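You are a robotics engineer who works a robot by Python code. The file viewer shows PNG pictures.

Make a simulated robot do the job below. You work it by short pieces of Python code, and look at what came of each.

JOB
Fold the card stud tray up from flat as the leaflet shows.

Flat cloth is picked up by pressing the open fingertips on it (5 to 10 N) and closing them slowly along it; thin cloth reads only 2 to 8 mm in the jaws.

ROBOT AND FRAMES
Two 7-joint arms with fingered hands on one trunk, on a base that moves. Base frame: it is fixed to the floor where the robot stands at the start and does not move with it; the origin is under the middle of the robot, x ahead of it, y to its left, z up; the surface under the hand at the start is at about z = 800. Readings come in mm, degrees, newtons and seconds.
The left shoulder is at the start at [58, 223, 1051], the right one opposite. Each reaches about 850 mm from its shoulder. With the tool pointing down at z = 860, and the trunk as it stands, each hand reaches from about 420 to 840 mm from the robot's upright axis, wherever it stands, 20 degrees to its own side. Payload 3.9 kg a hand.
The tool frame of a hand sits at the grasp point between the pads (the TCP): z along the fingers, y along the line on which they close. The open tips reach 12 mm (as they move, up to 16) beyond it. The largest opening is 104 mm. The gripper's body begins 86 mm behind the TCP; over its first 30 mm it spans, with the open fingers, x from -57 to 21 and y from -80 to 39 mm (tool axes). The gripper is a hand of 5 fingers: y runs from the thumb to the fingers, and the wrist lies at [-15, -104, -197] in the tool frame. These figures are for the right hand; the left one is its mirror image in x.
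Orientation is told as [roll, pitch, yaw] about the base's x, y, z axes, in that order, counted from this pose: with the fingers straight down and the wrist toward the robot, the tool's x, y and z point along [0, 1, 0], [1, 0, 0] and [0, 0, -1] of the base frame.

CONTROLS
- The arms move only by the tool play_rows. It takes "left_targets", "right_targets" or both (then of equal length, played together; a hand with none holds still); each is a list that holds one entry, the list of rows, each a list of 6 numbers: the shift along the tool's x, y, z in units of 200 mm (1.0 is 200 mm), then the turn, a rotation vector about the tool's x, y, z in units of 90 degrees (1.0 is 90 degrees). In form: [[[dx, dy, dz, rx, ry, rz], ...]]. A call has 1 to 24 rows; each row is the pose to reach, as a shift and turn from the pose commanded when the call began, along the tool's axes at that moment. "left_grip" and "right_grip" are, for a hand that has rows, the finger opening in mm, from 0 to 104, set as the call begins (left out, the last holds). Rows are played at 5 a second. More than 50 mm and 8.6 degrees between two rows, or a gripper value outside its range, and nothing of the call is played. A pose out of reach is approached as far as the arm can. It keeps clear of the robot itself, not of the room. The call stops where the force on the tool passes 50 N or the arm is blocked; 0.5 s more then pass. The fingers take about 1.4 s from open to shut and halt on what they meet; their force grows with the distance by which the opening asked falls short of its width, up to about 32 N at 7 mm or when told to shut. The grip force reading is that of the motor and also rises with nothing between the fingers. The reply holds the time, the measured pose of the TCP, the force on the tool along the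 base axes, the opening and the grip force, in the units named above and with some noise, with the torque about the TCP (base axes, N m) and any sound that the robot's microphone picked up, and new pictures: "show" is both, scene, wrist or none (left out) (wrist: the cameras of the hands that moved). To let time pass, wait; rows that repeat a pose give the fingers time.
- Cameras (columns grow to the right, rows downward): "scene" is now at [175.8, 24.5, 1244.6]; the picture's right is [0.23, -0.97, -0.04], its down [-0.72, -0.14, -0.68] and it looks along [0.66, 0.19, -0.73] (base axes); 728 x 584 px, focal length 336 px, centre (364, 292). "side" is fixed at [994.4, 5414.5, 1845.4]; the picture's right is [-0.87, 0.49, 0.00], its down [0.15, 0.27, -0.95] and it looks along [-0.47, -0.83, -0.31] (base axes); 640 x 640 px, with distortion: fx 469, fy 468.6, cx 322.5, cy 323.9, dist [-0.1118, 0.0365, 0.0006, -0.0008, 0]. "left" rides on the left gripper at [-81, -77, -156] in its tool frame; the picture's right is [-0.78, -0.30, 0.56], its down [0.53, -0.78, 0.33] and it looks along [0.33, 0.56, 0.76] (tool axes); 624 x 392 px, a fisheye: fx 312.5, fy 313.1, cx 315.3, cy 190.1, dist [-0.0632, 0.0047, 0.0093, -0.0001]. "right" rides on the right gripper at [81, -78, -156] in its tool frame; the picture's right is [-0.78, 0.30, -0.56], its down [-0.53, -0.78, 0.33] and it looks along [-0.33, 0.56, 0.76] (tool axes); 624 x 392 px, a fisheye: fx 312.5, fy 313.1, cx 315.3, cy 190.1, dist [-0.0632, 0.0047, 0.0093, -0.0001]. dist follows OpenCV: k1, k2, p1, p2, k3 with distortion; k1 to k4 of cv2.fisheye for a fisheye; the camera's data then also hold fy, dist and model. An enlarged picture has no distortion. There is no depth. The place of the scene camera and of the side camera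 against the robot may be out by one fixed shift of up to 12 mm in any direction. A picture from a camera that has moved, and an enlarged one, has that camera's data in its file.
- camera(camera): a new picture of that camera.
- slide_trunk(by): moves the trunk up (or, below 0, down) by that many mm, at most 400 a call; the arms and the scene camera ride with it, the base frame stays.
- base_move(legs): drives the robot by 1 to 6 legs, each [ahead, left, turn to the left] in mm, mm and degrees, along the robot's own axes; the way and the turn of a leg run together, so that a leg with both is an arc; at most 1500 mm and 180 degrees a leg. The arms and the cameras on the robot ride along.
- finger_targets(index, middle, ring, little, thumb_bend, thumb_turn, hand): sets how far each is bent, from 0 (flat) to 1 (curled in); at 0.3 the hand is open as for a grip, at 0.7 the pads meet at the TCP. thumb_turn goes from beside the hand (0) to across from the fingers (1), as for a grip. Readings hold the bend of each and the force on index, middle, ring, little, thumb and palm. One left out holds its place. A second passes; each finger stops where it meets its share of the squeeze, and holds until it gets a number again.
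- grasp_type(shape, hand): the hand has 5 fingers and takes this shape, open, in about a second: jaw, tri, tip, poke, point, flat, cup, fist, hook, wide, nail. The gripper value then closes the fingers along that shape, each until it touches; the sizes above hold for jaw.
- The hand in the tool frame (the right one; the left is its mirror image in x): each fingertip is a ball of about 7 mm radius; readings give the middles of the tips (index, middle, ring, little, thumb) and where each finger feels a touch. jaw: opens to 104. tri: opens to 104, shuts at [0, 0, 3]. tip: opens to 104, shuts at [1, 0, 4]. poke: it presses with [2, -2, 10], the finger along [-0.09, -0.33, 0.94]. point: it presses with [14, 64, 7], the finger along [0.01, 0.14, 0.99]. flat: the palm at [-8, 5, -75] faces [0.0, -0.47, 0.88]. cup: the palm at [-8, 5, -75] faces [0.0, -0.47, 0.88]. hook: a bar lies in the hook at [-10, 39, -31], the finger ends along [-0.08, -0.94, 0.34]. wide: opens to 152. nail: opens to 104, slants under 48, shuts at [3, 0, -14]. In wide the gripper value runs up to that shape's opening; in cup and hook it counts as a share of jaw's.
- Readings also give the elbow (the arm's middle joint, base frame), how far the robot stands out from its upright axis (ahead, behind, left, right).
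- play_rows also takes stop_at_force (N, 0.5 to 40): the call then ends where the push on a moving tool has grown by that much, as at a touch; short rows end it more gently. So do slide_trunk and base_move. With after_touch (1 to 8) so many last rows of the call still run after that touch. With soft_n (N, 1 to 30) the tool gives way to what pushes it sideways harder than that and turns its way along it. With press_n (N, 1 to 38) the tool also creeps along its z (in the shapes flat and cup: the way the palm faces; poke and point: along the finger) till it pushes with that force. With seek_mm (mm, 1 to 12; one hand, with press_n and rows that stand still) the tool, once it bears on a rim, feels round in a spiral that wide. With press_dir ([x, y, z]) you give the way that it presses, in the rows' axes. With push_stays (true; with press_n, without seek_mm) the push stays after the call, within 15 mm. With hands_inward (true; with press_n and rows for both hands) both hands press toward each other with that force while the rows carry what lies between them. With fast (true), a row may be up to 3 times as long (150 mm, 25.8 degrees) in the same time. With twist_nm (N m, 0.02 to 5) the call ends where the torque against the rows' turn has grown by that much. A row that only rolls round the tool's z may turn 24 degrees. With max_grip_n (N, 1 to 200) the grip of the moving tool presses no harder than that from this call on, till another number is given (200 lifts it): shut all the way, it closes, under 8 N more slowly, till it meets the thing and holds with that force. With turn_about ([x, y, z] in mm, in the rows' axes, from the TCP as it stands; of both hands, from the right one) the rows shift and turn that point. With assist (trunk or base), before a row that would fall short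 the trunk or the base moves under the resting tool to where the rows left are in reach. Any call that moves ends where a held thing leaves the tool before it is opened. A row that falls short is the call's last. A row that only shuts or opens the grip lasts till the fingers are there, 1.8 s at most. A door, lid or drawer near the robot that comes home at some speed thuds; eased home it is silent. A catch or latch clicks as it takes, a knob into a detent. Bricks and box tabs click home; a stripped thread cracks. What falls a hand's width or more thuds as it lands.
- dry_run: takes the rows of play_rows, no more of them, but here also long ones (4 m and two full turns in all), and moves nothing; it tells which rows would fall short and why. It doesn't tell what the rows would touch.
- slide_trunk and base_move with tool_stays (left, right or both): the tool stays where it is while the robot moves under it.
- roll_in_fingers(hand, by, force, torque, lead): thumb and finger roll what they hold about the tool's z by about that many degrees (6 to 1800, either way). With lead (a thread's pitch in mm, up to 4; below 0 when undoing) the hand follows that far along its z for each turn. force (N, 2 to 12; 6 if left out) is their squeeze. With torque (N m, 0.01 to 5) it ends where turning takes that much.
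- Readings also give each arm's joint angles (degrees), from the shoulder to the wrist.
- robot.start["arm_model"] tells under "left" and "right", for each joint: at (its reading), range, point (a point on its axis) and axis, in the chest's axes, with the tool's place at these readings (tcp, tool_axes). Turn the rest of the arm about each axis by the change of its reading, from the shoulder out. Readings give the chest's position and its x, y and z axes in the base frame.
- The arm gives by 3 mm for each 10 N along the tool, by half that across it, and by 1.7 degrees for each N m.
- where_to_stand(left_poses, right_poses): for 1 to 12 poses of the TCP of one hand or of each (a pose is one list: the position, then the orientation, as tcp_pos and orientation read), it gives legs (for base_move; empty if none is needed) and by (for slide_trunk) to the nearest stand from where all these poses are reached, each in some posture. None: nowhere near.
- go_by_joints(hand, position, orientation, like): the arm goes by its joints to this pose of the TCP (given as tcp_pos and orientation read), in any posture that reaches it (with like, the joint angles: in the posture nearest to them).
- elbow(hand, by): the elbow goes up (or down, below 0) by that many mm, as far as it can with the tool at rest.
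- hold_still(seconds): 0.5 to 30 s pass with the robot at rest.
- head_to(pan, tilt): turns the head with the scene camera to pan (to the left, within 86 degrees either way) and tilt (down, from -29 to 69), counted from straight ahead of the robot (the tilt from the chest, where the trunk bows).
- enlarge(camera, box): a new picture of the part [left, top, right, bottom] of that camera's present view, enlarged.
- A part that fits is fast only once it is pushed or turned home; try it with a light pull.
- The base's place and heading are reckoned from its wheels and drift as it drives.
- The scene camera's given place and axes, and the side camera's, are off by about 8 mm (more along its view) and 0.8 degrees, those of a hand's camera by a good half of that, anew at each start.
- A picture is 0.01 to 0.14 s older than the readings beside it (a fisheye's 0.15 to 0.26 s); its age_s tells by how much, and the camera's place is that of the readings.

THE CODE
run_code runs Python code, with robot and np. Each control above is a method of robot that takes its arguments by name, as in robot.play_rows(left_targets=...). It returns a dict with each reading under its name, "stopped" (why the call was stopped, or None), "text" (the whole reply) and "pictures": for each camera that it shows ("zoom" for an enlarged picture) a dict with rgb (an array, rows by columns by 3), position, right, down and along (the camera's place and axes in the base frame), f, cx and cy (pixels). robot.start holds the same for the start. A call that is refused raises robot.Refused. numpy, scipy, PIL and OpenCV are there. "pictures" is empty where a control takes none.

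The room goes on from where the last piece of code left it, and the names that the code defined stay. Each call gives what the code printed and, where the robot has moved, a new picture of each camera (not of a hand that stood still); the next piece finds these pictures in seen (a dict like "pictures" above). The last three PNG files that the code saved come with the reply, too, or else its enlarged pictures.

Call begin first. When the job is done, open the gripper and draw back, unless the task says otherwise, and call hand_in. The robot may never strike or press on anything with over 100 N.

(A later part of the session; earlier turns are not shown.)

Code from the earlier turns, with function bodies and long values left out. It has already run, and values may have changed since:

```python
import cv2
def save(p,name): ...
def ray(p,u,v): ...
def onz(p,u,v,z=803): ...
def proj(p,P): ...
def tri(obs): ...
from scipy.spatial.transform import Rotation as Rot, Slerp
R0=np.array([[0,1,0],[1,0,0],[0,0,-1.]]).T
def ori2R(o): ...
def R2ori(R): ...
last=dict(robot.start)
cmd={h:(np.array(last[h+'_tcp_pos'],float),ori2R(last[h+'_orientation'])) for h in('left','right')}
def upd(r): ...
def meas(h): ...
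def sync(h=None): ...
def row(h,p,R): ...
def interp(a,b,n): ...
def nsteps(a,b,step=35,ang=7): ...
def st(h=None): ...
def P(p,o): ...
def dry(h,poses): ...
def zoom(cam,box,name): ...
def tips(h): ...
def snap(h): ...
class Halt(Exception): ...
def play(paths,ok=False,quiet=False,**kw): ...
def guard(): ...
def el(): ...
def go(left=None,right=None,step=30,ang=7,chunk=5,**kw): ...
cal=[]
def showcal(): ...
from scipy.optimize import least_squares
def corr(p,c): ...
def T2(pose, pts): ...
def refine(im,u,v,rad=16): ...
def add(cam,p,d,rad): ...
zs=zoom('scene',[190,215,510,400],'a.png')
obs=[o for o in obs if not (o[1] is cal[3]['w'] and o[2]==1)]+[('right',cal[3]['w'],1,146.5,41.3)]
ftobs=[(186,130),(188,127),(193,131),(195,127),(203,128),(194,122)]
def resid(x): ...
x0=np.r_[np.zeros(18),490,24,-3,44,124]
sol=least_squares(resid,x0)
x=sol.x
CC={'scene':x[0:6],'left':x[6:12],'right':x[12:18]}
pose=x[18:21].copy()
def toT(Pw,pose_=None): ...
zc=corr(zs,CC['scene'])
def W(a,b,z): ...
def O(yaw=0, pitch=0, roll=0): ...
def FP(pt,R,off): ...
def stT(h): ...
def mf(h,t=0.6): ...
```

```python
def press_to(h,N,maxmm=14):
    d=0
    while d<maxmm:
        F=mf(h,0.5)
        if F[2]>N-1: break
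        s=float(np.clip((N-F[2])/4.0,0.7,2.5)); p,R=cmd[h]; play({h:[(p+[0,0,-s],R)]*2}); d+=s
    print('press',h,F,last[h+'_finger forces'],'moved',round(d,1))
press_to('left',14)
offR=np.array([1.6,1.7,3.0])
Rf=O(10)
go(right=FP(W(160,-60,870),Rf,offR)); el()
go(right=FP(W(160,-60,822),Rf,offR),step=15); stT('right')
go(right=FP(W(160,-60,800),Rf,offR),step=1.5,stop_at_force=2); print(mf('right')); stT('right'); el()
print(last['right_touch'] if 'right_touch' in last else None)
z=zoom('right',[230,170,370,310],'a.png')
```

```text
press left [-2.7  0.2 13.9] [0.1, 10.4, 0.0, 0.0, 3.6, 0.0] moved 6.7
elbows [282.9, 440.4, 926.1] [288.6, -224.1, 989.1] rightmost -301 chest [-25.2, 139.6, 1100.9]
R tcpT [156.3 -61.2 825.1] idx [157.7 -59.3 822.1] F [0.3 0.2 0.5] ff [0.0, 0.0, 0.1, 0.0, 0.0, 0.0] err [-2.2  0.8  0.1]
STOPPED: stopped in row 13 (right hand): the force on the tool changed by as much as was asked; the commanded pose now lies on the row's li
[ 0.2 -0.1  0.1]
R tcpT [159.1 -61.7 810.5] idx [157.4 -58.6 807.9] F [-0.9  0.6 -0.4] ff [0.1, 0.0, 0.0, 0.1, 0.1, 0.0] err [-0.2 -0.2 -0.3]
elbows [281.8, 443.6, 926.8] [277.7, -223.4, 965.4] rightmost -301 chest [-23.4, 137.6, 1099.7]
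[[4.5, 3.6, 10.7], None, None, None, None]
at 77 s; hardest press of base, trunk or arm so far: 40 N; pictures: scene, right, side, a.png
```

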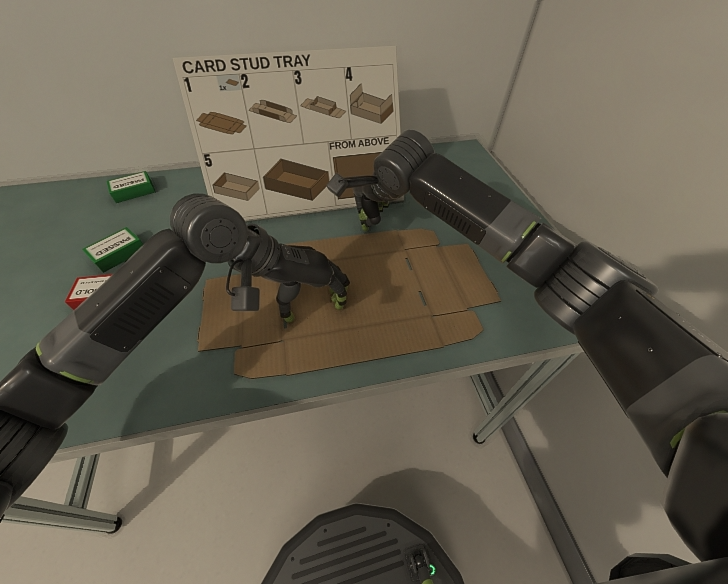

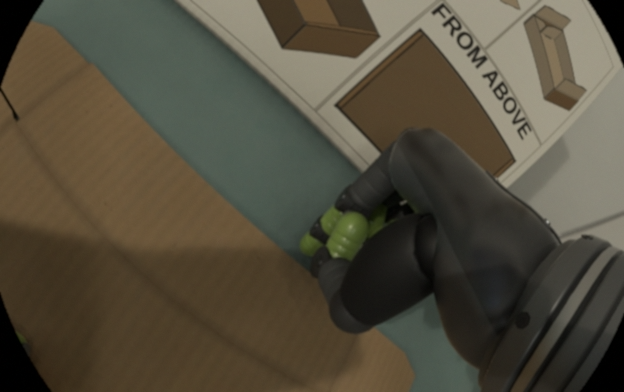

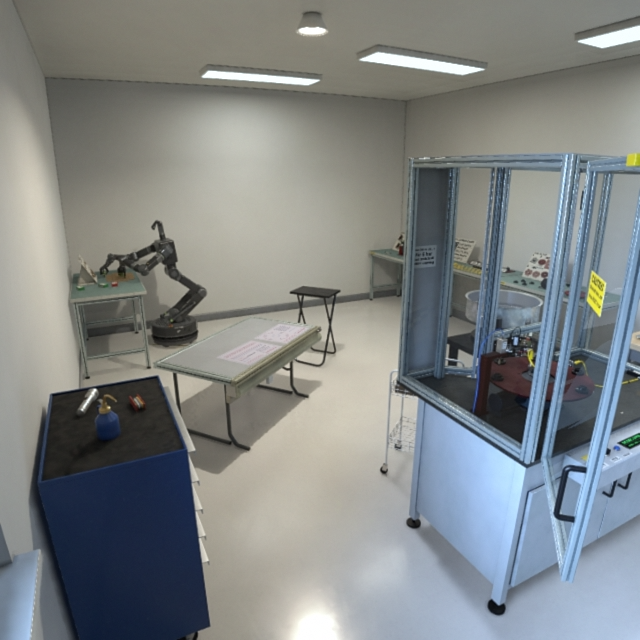

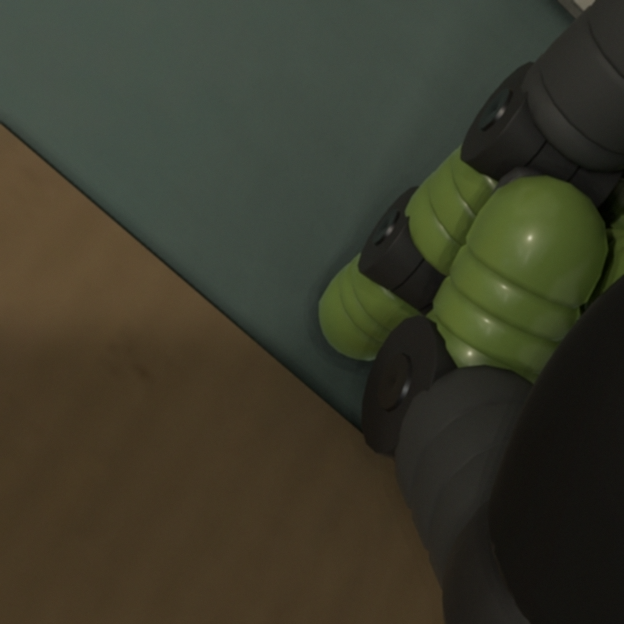

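```python
def touch(h):
    t=last.get(h+'_touch'); return t
def step_log(h,poses,hold=2,Fmax=8,off=None,**kw):
    for q in poses:
        last.pop(h+'_touch',None)
        r=play({h:[q]*(hold+1)},**kw)
        F=np.array(r.get(h+'_mean force',r[h+'_contact_force']))
        c,s=np.cos(np.radians(pose[2])),np.sin(np.radians(pose[2])); FT=np.array([c*F[0]+s*F[1],-s*F[0]+c*F[1],F[2]])
        print('idx',toT(tips(h)[0]),'F',np.round(FT,2).tolist(),'ff',last[h+'_finger forces'][:5],'t',[t for t in (r.get(h+'_touch') or []) if t])
        if np.linalg.norm(F)>Fmax: print('Fmax'); return False
    return True
step_log('right',[FP(W(a,-60,808.0),Rf,offR) for a in np.arange(156,142,-1.5)],Fmax=2.5)
z=zoom('right',[230,170,370,310],'a.png')
```

```text
idx [152.2 -59.9 806.7] F [-0.0, -0.14, -0.12] ff [0.0, 0.0, 0.0, 0.1, 0.0] t []
idx [151.4 -58.  808.3] F [0.11, 0.01, -0.38] ff [0.1, 0.0, 0.1, 0.1, 0.0] t []
idx [151.3 -58.1 807.9] F [0.22, 0.0, 0.36] ff [0.0, 0.0, 0.0, 0.0, 0.0] t []
idx [146.9 -59.3 809.1] F [-0.17, 0.12, -0.2] ff [0.1, 0.0, 0.1, 0.0, 0.1] t []
idx [148.4 -60.6 807. ] F [-0.11, 0.35, 0.36] ff [0.6, 0.0, 0.0, 0.0, 0.1] t [[2.9, -1.3, 9.1]]
idx [145.6 -62.2 807.2] F [0.96, 0.27, 1.02] ff [1.6, 0.0, 0.0, 0.0, 0.0] t [[2.9, -1.1, 9.3]]
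idx [143.  -59.3 809.3] F [1.03, -0.3, 1.8] ff [1.1, 0.0, 0.0, 0.0, 0.1] t [[3.6, -2.2, 8.0]]
idx [143.5 -61.3 808.3] F [-0.34, 0.49, 1.85] ff [1.9, 0.0, 0.1, 0.1, 0.1] t [[1.6, 0.0, 9.7]]
idx [143.9 -61.3 807.6] F [-0.97, -0.15, 1.9] ff [2.1, 0.1, 0.0, 0.1, 0.0] t [[1.9, 2.6, 9.6]]
idx [142.8 -61.6 808.8] F [0.52, 0.28, 2.38] ff [1.9, 0.0, 0.0, 0.1, 0.0] t [[2.2, 1.1, 8.7]]
at 86 s; hardest press of base, trunk or arm so far: 40 N; pictures: scene, right, side, a.png
```

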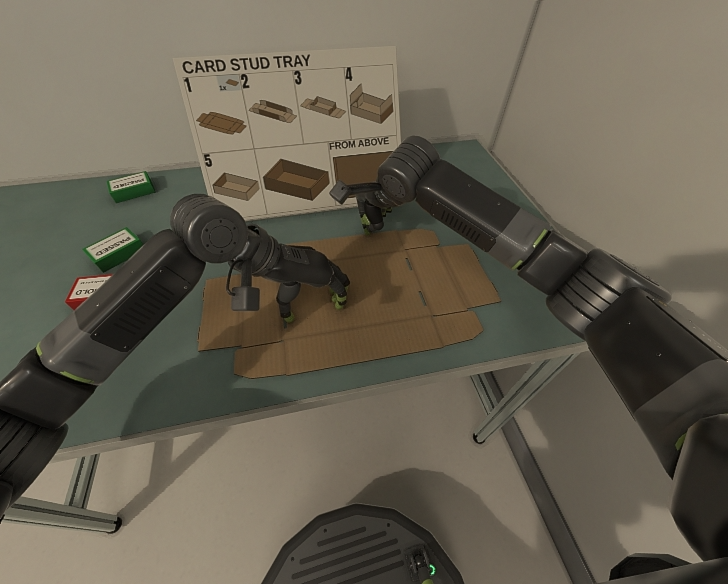

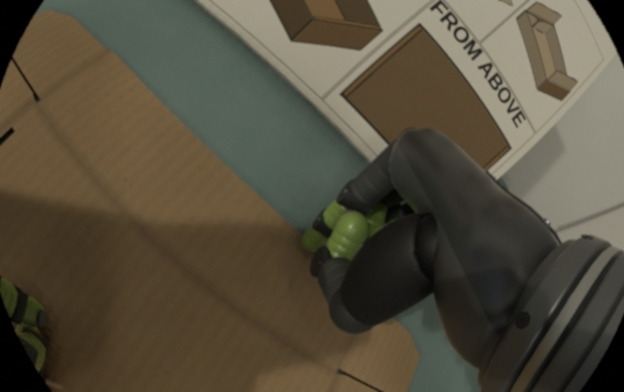

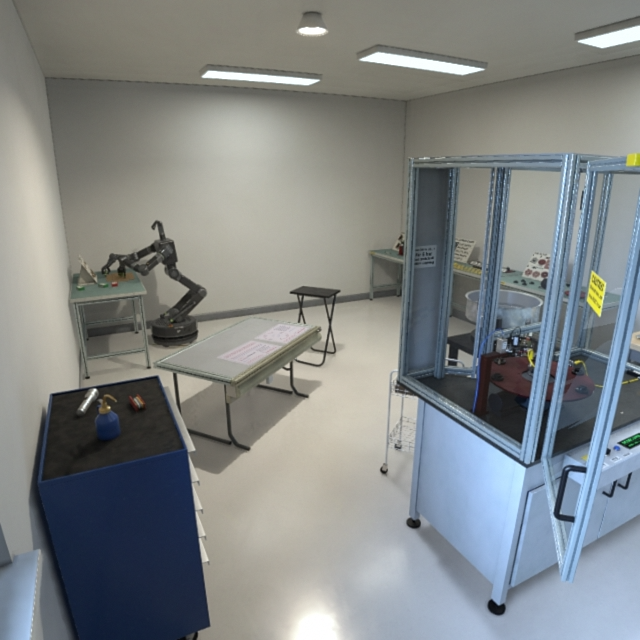

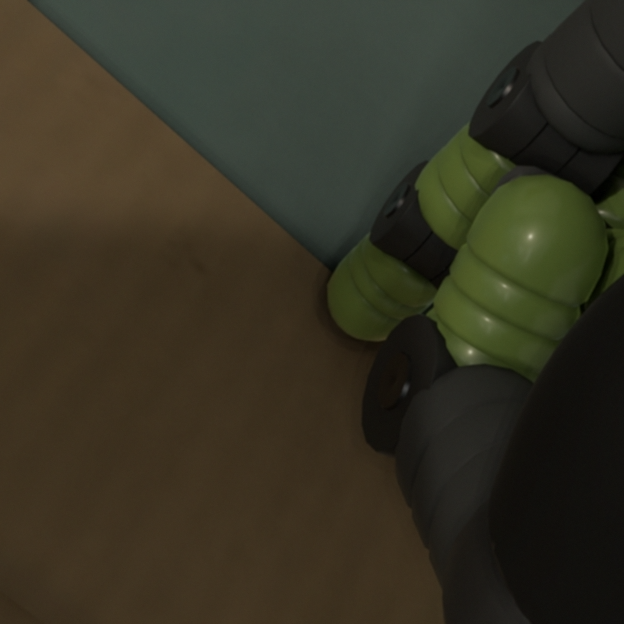

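```python
go(right=FP(W(146,-60,818),Rf,offR),step=5)
go(right=FP(W(140,-70,880),Rf,offR))
upd(robot.grasp_type(shape='nail',hand='right'))
for g in (48,40,30,20):
    r=play({'right':[cmd['right']]*6},right_grip=g); print(g,r['right_bend'],r['right_fingertips'])
r=play({'right':[cmd['right']]*6},right_grip=36); print(r['right_bend'],r['right_fingertips'])
z=zoom('right',[230,130,410,310],'a.png')
r=upd(robot.finger_targets(hand='right',thumb_bend=0.3,thumb_turn=0.0)); 
r=upd(robot.hold_still(seconds=1.5)); print(r['right_shape'],r['right_bend'],r['right_fingertips'])
z=zoom('right',[230,130,410,310],'b.png')
L=robot.camera(camera='left')['pictures']['left']; u,v=proj(L,tips('right')[0])[0]; print(u,v)
z=zoom('left',[int(u-40),max(0,int(v-40)),int(u+40),max(0,int(v-40))+80],'c.png')
```

```text
48 [0.6, 0.93, 0.95, 0.96, 0.38, 1.0] [[0.7, 30.8, -13.3], [-9.3, -3.3, -46.6], [-25.5, -7.0, -55.2], [-35.9, -7.2, -61.7], [0.9, -32.3, -13.9]]
40 [0.64, 0.93, 0.95, 0.96, 0.43, 1.0] [[1.4, 26.8, -13.9], [-9.3, -3.3, -46.6], [-25.5, -7.0, -55.2], [-36.9, -8.5, -62.2], [1.3, -27.5, -14.6]]
30 [0.7, 0.93, 0.95, 0.96, 0.5, 1.0] [[2.0, 22.2, -14.1], [-9.3, -3.3, -46.6], [-25.5, -7.0, -55.2], [-35.2, -7.5, -61.9], [2.0, -23.1, -14.4]]
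20 [0.72, 0.93, 0.95, 0.96, 0.5, 1.0] [[3.2, 16.3, -13.6], [-9.3, -3.3, -46.6], [-25.5, -7.0, -55.2], [-35.2, -7.5, -61.9], [2.8, -18.3, -15.4]]
[0.67, 0.93, 0.95, 0.96, 0.47, 1.0] [[1.4, 24.9, -14.4], [-9.3, -3.3, -46.6], [-25.5, -7.0, -55.2], [-35.2, -7.5, -61.9], [2.3, -26.7, -15.1]]
fingers [0.67, 0.93, 0.95, 0.96, 0.29, 0.2] [[1.4, 24.9, -14.4], [-9.3, -3.3, -46.6], [-25.5, -7.0, -55.2], [-35.2, -7.5, -61.9], [99.1, -42.8, -54.1]]
104.78922332121215 160.43290555414143
at 102 s; hardest press of base, trunk or arm so far: 40 N; pictures: scene, right, side, a.png, b.png, c.png
```

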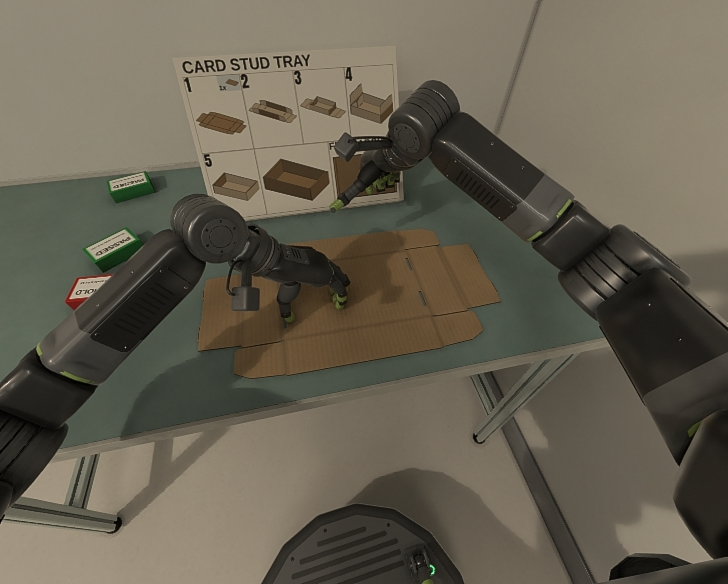

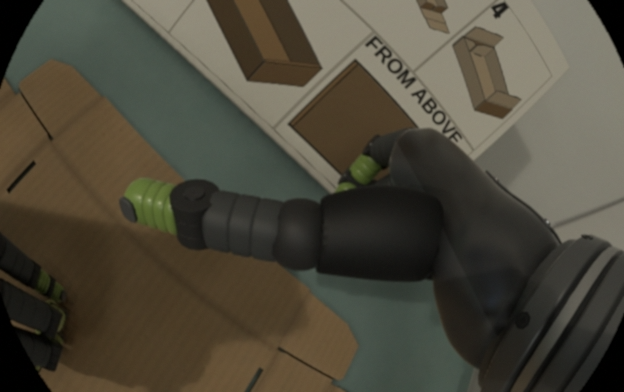

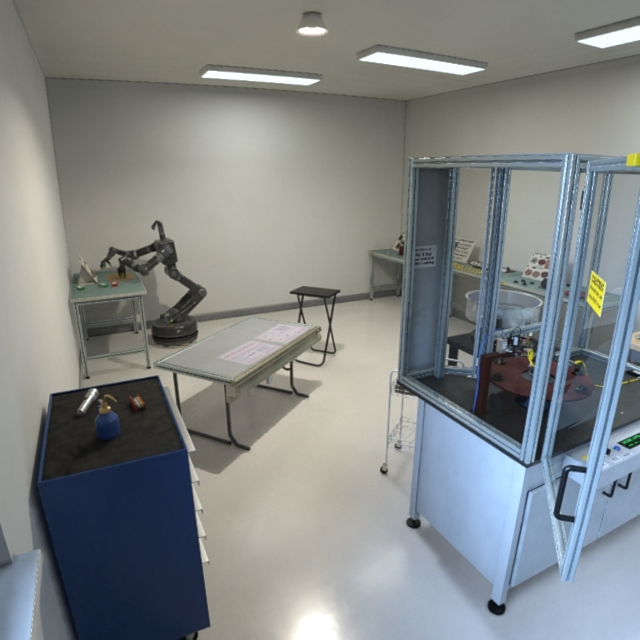

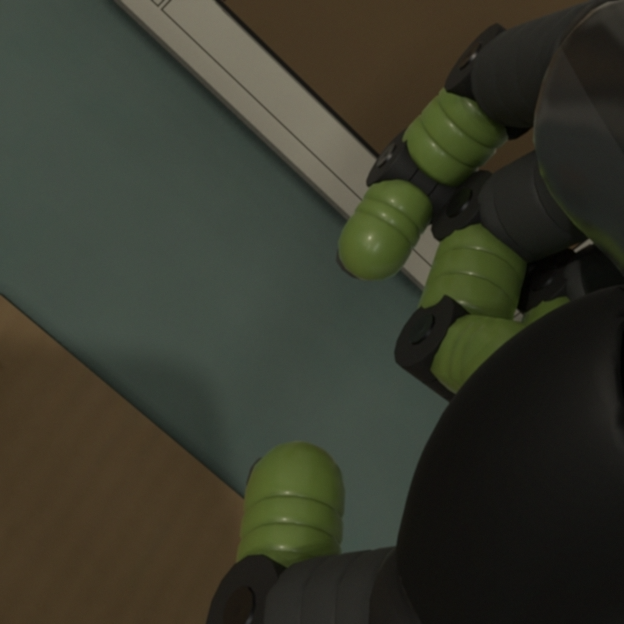

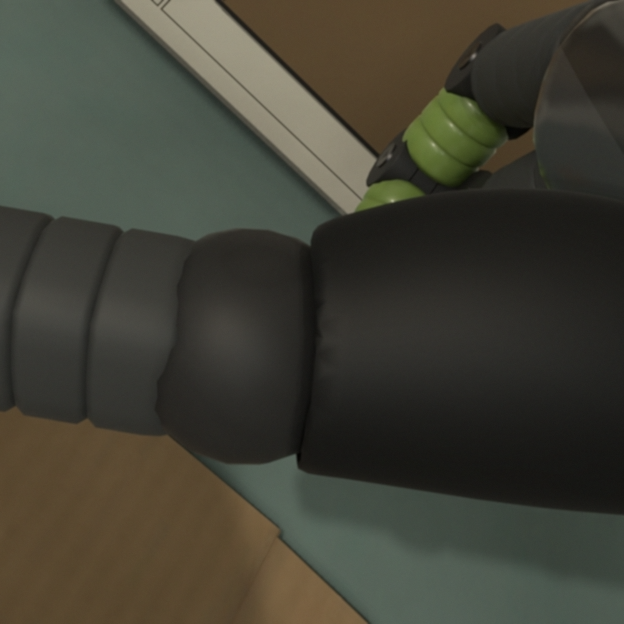

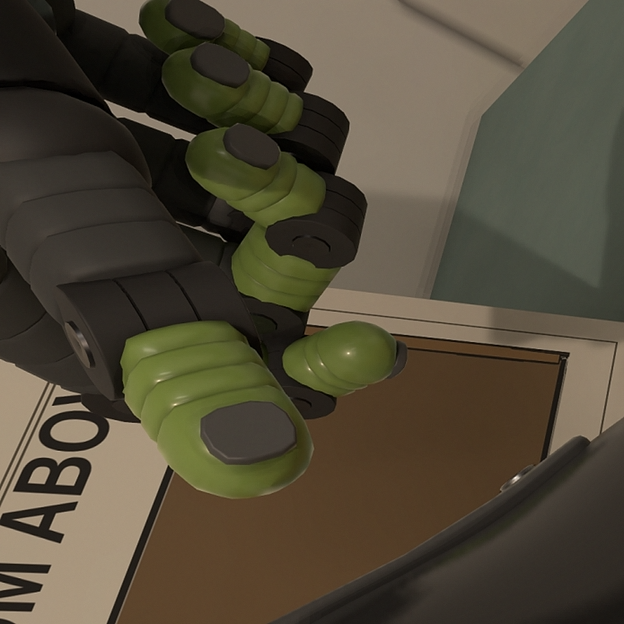

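```python
for tb,tt in [(0.7,0.0),(1.0,0.0),(1.0,0.4)]:
    upd(robot.finger_targets(hand='right',thumb_bend=tb,thumb_turn=tt))
    r=upd(robot.hold_still(seconds=1.0)); print(tb,tt,r['right_bend'],r['right_fingertips'],r['right_finger forces'])
    z=zoom('left',[45,110,165,230],'t%d.png'%int(tb*10+tt*10))
```

```text
0.7 0.0 [0.67, 0.93, 0.95, 0.97, 0.76, 0.07] [[1.4, 24.9, -14.4], [-9.3, -3.3, -46.6], [-25.5, -7.0, -55.2], [-35.2, -7.5, -61.9], [91.6, 15.4, -60.2]] [0.0, 0.0, 0.0, 0.0, 0.0, 0.0]
1.0 0.0 [0.67, 0.93, 0.95, 0.97, 1.0, 0.09] [[1.4, 24.9, -14.4], [-9.3, -3.3, -46.6], [-25.5, -7.0, -55.2], [-35.2, -7.5, -61.9], [39.1, 44.1, -53.2]] [0.1, 0.0, 0.0, 0.0, 0.1, 0.1]
1.0 0.4 [0.67, 0.93, 0.95, 0.97, 1.0, 0.19] [[1.4, 24.9, -14.4], [-9.3, -3.3, -46.6], [-25.5, -7.0, -55.2], [-35.2, -7.5, -61.9], [35.8, 39.2, -43.4]] [0.1, 0.0, 0.0, 0.0, 0.1, 0.0]
at 108 s; hardest press of base, trunk or arm so far: 40 N; pictures: scene, right, side, t7.png, t10.png, t14.png
```

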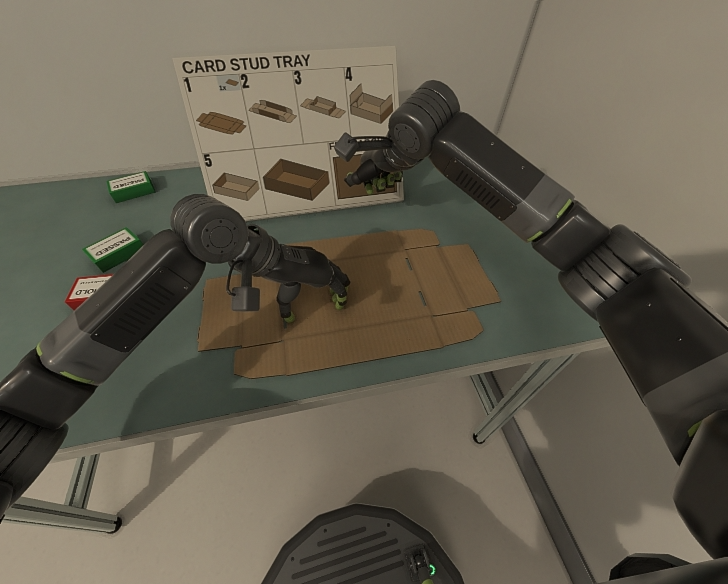

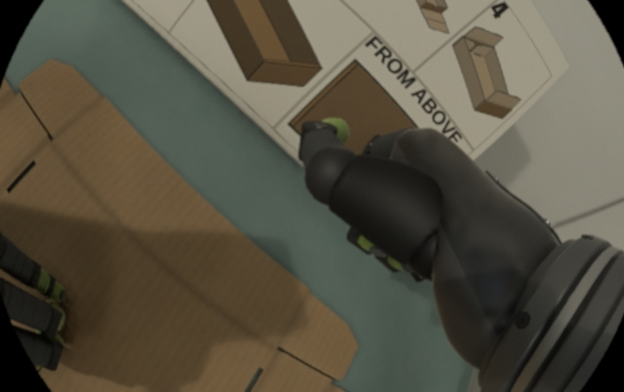

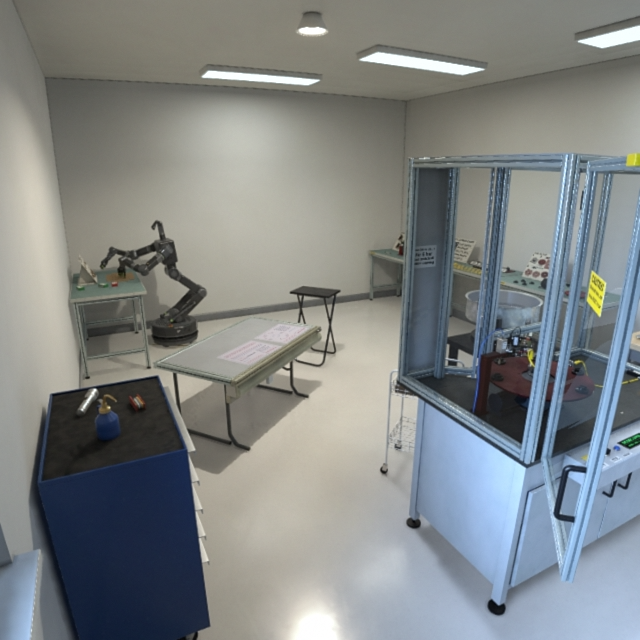

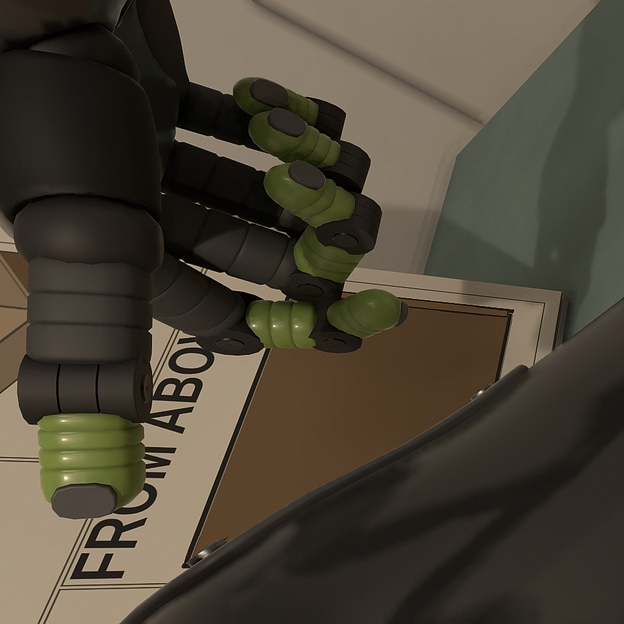

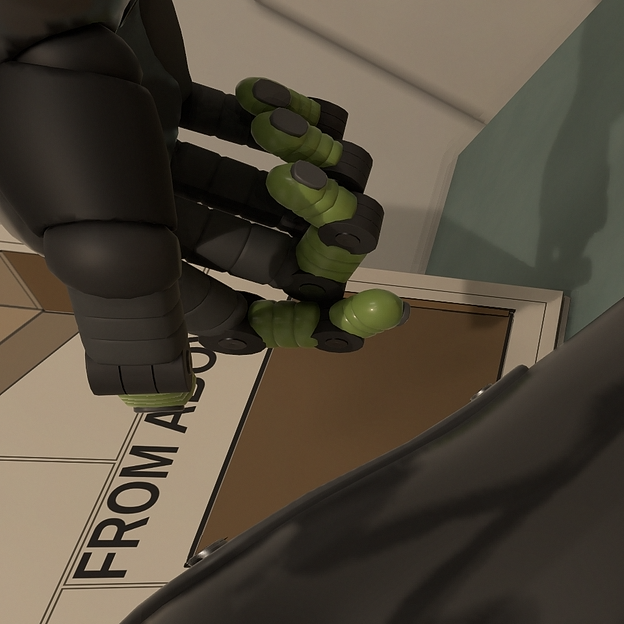

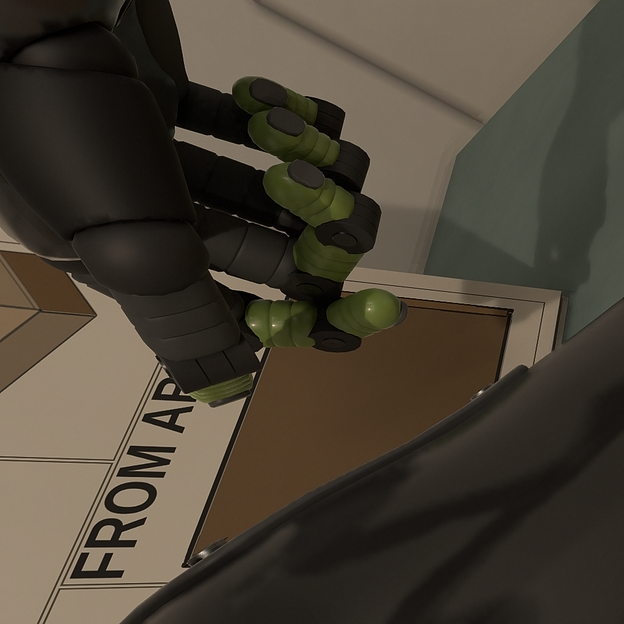

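```python
upd(robot.finger_targets(hand='right',thumb_bend=1.0,thumb_turn=0.1))
offN=np.array([1.4,24.9,-14.4])
Rf=O(0)
go(right=FP(W(156,-60,850),Rf,offN)); 
go(right=FP(W(156,-60,820),Rf,offN),step=10); stT('right')
step_log('right',[FP(W(156,-60,z),Rf,offN) for z in np.arange(813,802,-1.0)],Fmax=1.5)
def look(cam,pt,half,name,ret=False):
    p=robot.camera(camera=cam)['pictures'][cam]; u,v=proj(corr(p,CC[cam]) if cam in CC else p,pt)[0]
    H,Wd=p['rgb'].shape[:2]; hy=half*0.8 if cam=='scene' else half
    u=np.clip(u,half,Wd-half); v=np.clip(v,hy,H-hy)
    z=zoom(cam,[int(u-half),int(v-hy),int(u+half),int(v+hy)],name)
    return corr(z,CC[cam]) if cam in CC else z
z=look('left',tips('right')[0],30,'a.png')
```

```text
R tcpT [128.7 -63.  806.1] idx [153.5 -61.7 820.5] F [-0.6  0.5  0. ] ff [0.0, 0.0, 0.0, 0.1, 0.0, 0.0] err [-2.5 -1.4  0.5]
idx [153.8 -62.1 813. ] F [0.6, 0.07, 0.04] ff [0.1, 0.0, 0.1, 0.0, 0.1] t []
idx [153.5 -62.1 811.1] F [0.29, 0.45, 0.25] ff [0.0, 0.0, 0.0, 0.0, 0.1] t []
idx [153.5 -62.3 810.6] F [0.06, -0.1, 0.55] ff [0.1, 0.0, 0.0, 0.0, 0.0] t []
idx [154.2 -61.7 809.7] F [0.47, 0.14, 0.21] ff [0.1, 0.1, 0.0, 0.0, 0.0] t []
idx [154.  -61.7 809.8] F [0.37, -0.03, -0.17] ff [0.0, 0.1, 0.0, 0.0, 0.1] t []
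idx [154. -61. 808.] F [-0.44, 0.16, -0.14] ff [0.0, 0.0, 0.0, 0.0, 0.1] t []
idx [153.8 -60.5 808.3] F [0.14, -0.01, 0.93] ff [1.0, 0.0, 0.0, 0.0, 0.0] t [[4.7, 21.0, -5.8]]
idx [153.9 -60.6 807.9] F [0.79, 0.03, 2.33] ff [2.4, 0.1, 0.0, 0.0, 0.0] t [[4.1, 21.4, -7.5]]
Fmax
at 117 s; hardest press of base, trunk or arm so far: 40 N; pictures: scene, right, side, a.png
```

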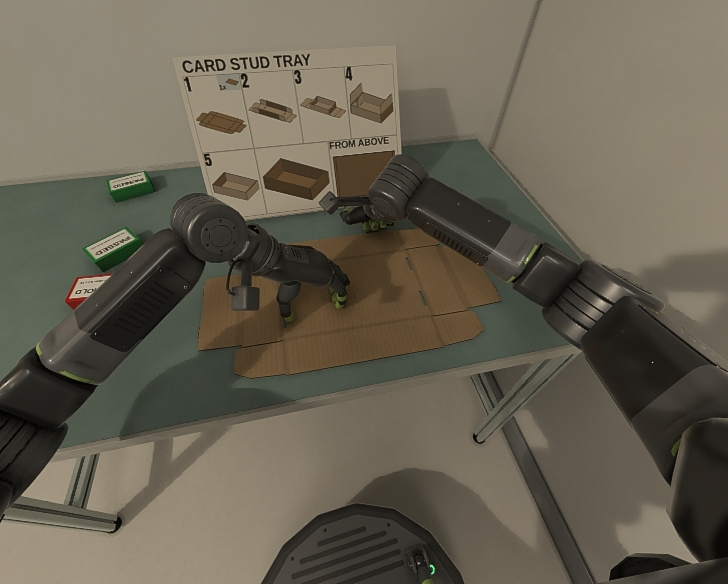

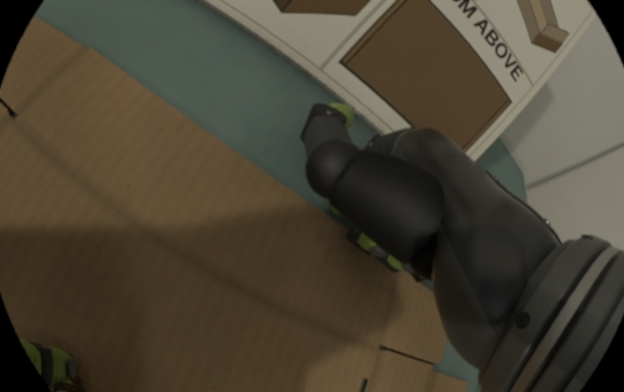

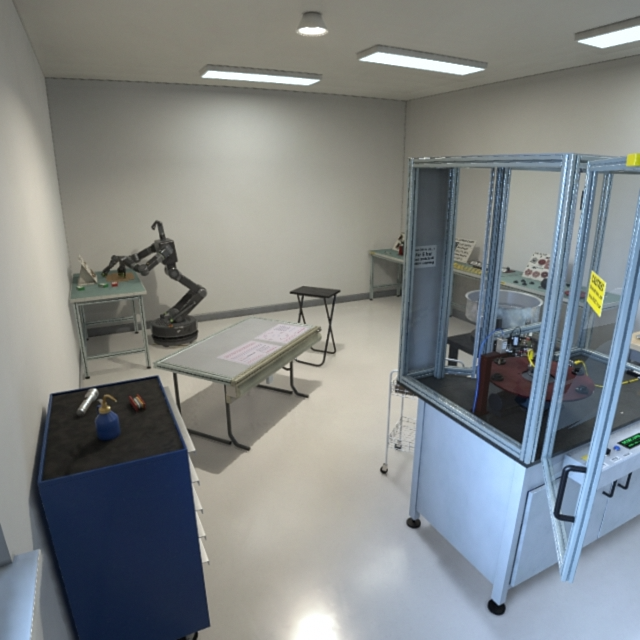

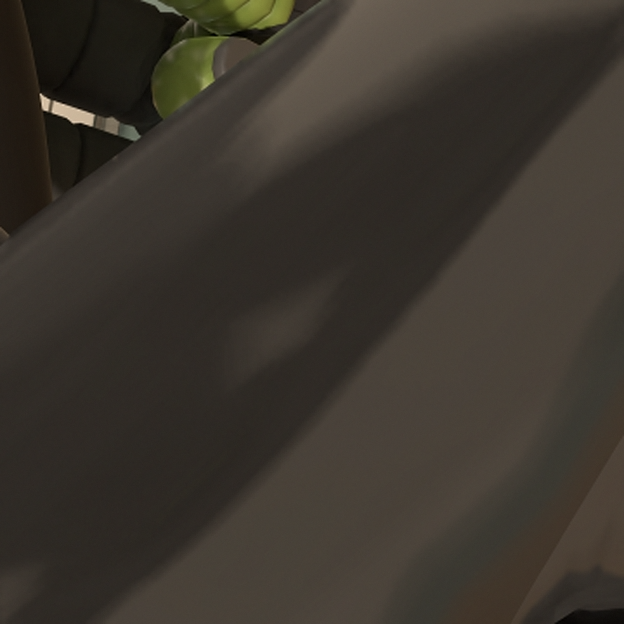

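```python
step_log('right',[FP(W(a,-60,806.0),Rf,offN) for a in np.arange(154,138,-1.5)],Fmax=5)
z=look('scene',tips('right')[0],50,'a.png')
```

```text
idx [154.  -59.6 807.2] F [1.28, 0.07, 3.05] ff [3.2, 0.1, 0.1, 0.0, 0.0] t [[5.2, 21.8, -6.7]]
idx [152.5 -60.1 808.2] F [2.09, 0.63, 3.38] ff [2.9, 0.0, 0.1, 0.0, 0.0] t [[5.0, 22.0, -7.6]]
idx [150.1 -60.5 807.7] F [1.72, 0.79, 2.97] ff [3.1, 0.0, 0.0, 0.0, 0.1] t [[5.1, 23.1, -7.3]]
idx [149.3 -60.7 808.5] F [2.31, -0.05, 3.14] ff [3.2, 0.0, 0.1, 0.1, 0.1] t [[4.8, 21.8, -7.9]]
idx [146.3 -62.3 806. ] F [2.69, 0.37, 3.19] ff [4.0, 0.0, 0.0, 0.1, 0.0] t [[3.6, 22.9, -6.5]]
idx [146.4 -61.1 807.9] F [3.89, 0.03, 4.21] ff [5.7, 0.1, 0.1, 0.0, 0.1] t [[2.2, 23.0, -7.8]]
Fmax
at 121 s; hardest press of base, trunk or arm so far: 40 N; pictures: scene, right, side, a.png
```

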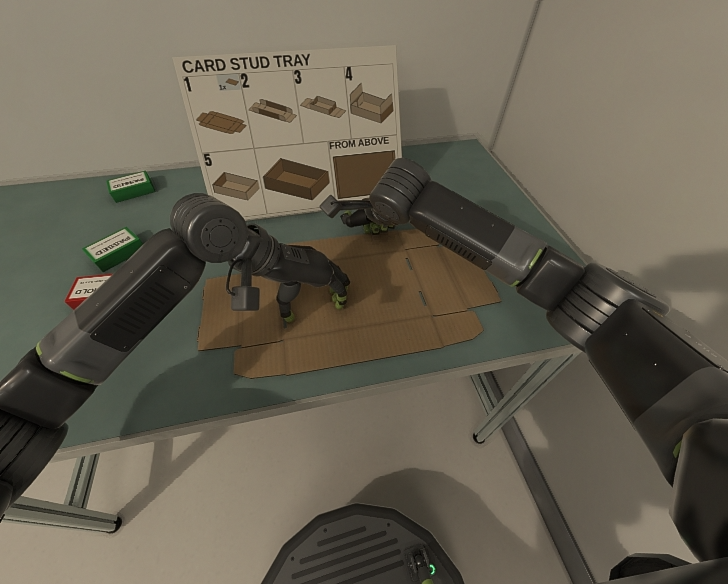

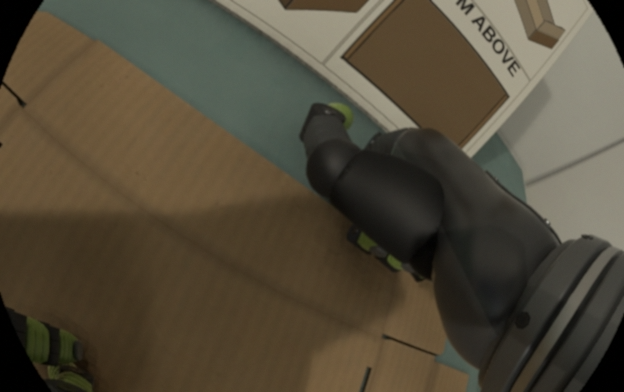

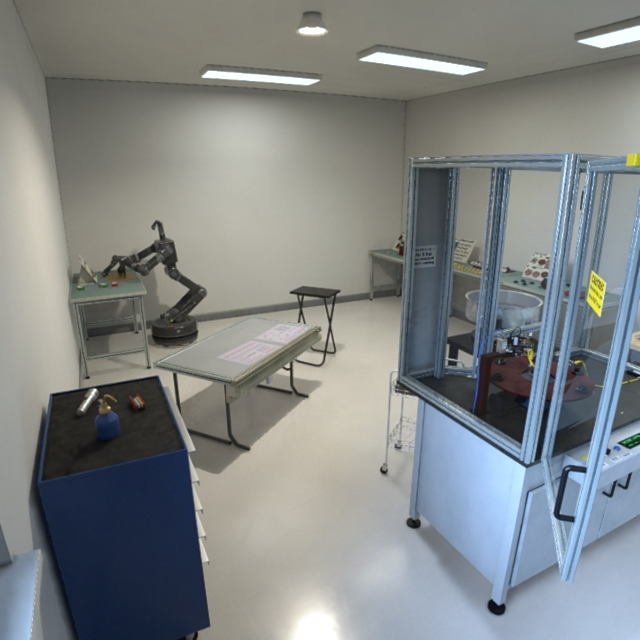

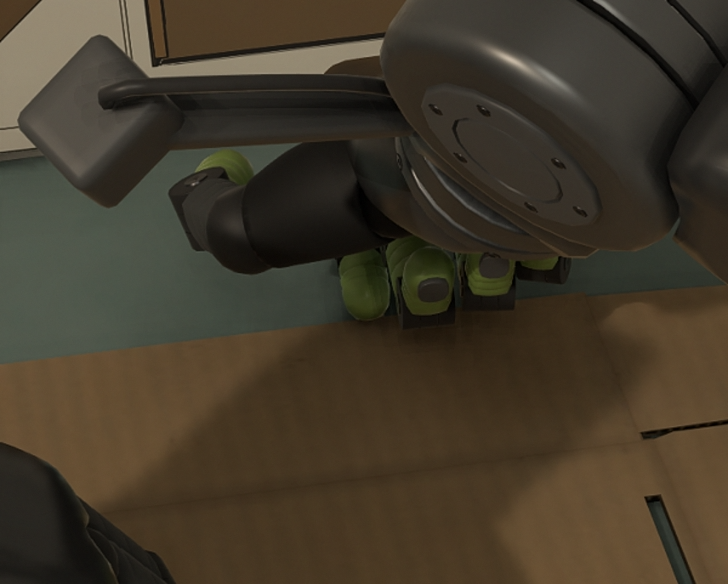

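```python
step_log('right',[FP(W(a,-60,z),Rf,offN) for a,z in [(145,806),(143.5,806),(143,808),(142.5,810),(142,812),(141.5,815),(141,818)]],Fmax=10)
z=look('scene',tips('right')[0],50,'a.png')
```

```text
idx [146.6 -61.8 807. ] F [3.63, 0.17, 4.32] ff [5.4, 0.0, 0.0, 0.0, 0.1] t [[2.5, 23.3, -8.2]]
idx [146.1 -62.1 807.9] F [3.51, -0.24, 4.12] ff [5.7, 0.1, 0.1, 0.0, 0.0] t [[3.1, 23.6, -7.9]]
idx [145.1 -61.1 808.6] F [3.5, -0.97, 2.16] ff [3.6, 0.0, 0.0, 0.0, 0.0] t [[2.3, 24.3, -7.9]]
idx [141.5 -61.8 809. ] F [0.97, -0.29, -0.1] ff [0.9, 0.0, 0.1, 0.0, 0.0] t [[-3.0, 21.9, -6.8]]
idx [141.  -60.2 811.6] F [0.11, 0.21, 0.05] ff [0.0, 0.0, 0.1, 0.0, 0.0] t []
idx [141.2 -59.6 814.8] F [-0.03, 0.17, 0.44] ff [0.0, 0.0, 0.1, 0.0, 0.0] t []
idx [140.4 -60.4 817.9] F [-0.35, -0.15, 0.0] ff [0.0, 0.1, 0.0, 0.1, 0.0] t []
at 127 s; hardest press of base, trunk or arm so far: 40 N; pictures: scene, right, side, a.png
```

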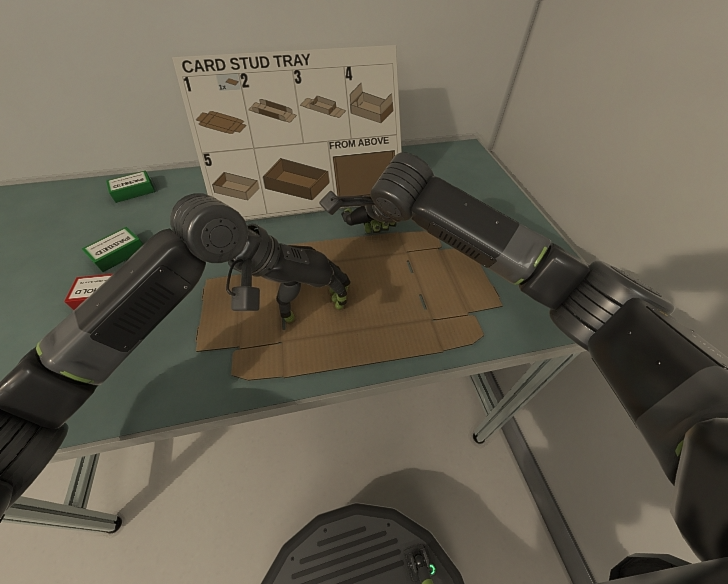

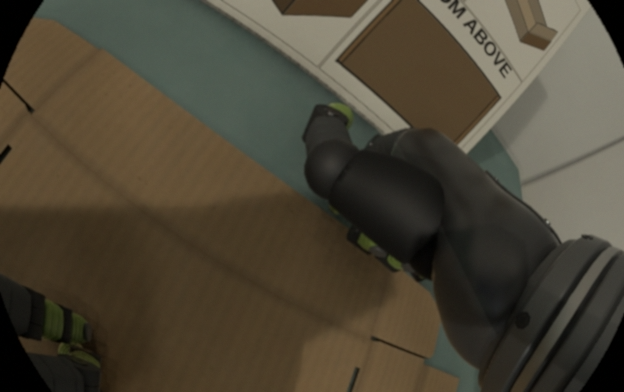

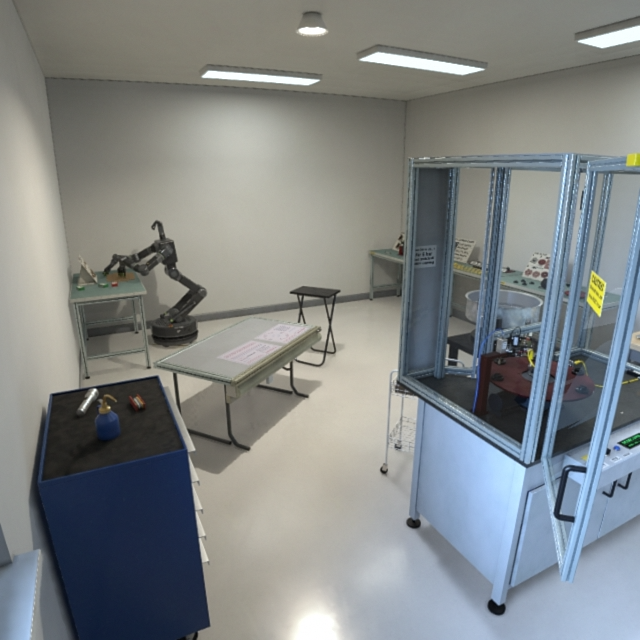

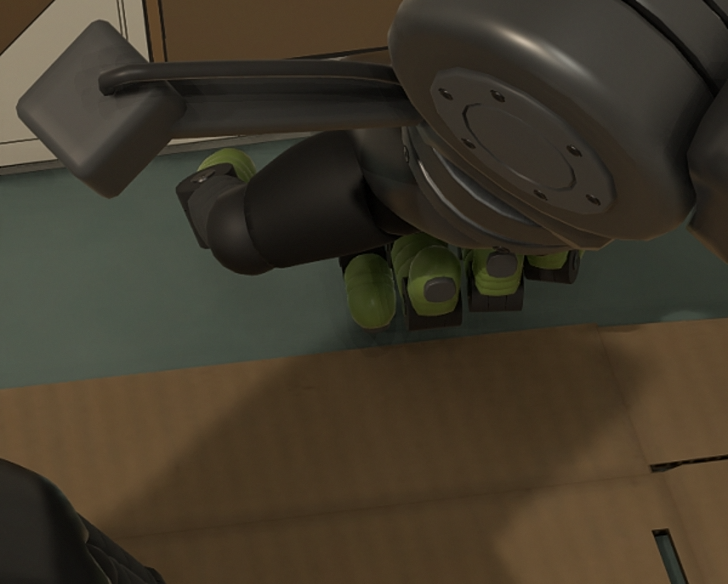

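```python
A0,B0,HW,HE,ST,FL,EL=83.,126.,61.,67.,7.,59.5,77.
Z0=802.5
def rot(ax,deg): return Rot.from_rotvec(np.array(ax,float)*np.radians(deg)).as_matrix()
ang=dict(F=0,N=0,eFL=0,eFR=0,eNL=0,eNR=0,L=0,R=0,sL=0,sR=0,fL=0,fR=0)
def model(an=None):
    an=ang if an is None else an
    M={'floor':np.array([[A0,B0,Z0],[A0,-B0,Z0],[-A0,-B0,Z0],[-A0,B0,Z0]])}
    for n,sa in(('F',1),('N',-1)):
        t=np.radians(an[n]); d=np.array([sa*np.cos(t),0,np.sin(t)]); nin=np.array([-sa*np.sin(t),0,np.cos(t)]); o=np.array([sa*A0,0,Z0])
        M[n]=np.array([o+[0,B0,0],o+[0,B0,0]+d*HW,o+[0,-B0,0]+d*HW,o+[0,-B0,0]])
        for m,sb in(('L',1),('R',-1)):
            e=np.radians(an['e'+n+m]); u=np.array([0,sb,0])*np.cos(e)+nin*np.sin(e); oo=o+[0,sb*B0,0]
            M['e'+n+m]=np.array([oo+d*h+u*l for h,l in[(2,0),(2,73),(6,EL),(44,EL),(57,51),(59,0)]])
    for m,sb in(('L',1),('R',-1)):
        o=np.array([0,sb*B0,Z0]); t=0
        for key,ln,w in((m,HE,82),('s'+m,ST,75),('f'+m,FL,75)):
            t+=np.radians(an[key]); d=np.array([0,sb*np.cos(t),np.sin(t)])
            M[key]=np.array([o+[w,0,0],o+[w,0,0]+d*ln,o+[-w,0,0]+d*ln,o+[-w,0,0]]); o=o+d*ln
    for i,(sa,sb) in enumerate([(1,1),(-1,1),(1,-1),(-1,-1)]):
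        M['slot%d'%i]=np.array([[sa*42.7+x,sb*122.3+y,Z0] for x,y in[(16.5,2),(16.5,-2),(-16.5,-2),(-16.5,2)]])
    return M
def overlay(p,name,an=None,keys=None):
    im=p['rgb'].copy()
    for k,pts in model(an).items():
        if keys and k not in keys: continue
        w=T2(pose,pts); w=np.vstack([np.linspace(w[i],w[(i+1)%len(w)],8) for i in range(len(w))])
        if ((w-p['position'])@p['along']).min()<20: continue
        q=proj(p,w)
        cv2.polylines(im,[np.round(q*8).astype(np.int32)],True,(0,255,255),1,cv2.LINE_AA,3)
    save(im,name)
def scene(name=None,half=150,at=None):
    at=W(0,0,820) if at is None else at
    return look('scene',at,half,name or 'tmp_.png')
SL=np.array([[42.7,122.3,Z0],[-42.7,122.3,Z0],[42.7,-122.3,Z0],[-42.7,-122.3,Z0]])
def fitpose(p,pts,model_pts):
    global pose
    Wp=np.array([onz(p,u,v,m[2]) for (u,v),m in zip(pts,model_pts)])
    s=least_squares(lambda x:(T2(x,model_pts)-Wp)[:,:2].ravel(),pose); pose=s.x.copy(); print('pose',pose,'res',s.fun)
def autopose(p,use=(0,1,2,3),rad=24):
    for it in range(2):
        pts=[refine(p['rgb'],*proj(p,T2(pose,SL[k]))[0],rad) for k in use]
        fitpose(p,pts,SL[list(use)])
go(right=FP(W(150,-90,900),Rf,offN))
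p,R=cmd['left']; go(left=(p+[0,0,20],R),step=5); go(left=(p+[0,60,90],R))
z=scene(); autopose(z,use=(2,3,1)); overlay(z,'a.png')
```

```text
pose [478.6  26.7  -4.7] res [-0.3 -0.1  0.3 -0.2 -0.   0.3]
pose [478.6  26.7  -4.7] res [-0.3 -0.1  0.3 -0.2 -0.   0.3]
at 131 s; hardest press of base, trunk or arm so far: 40 N; pictures: scene, right, left, side, tmp_.png, a.png
```

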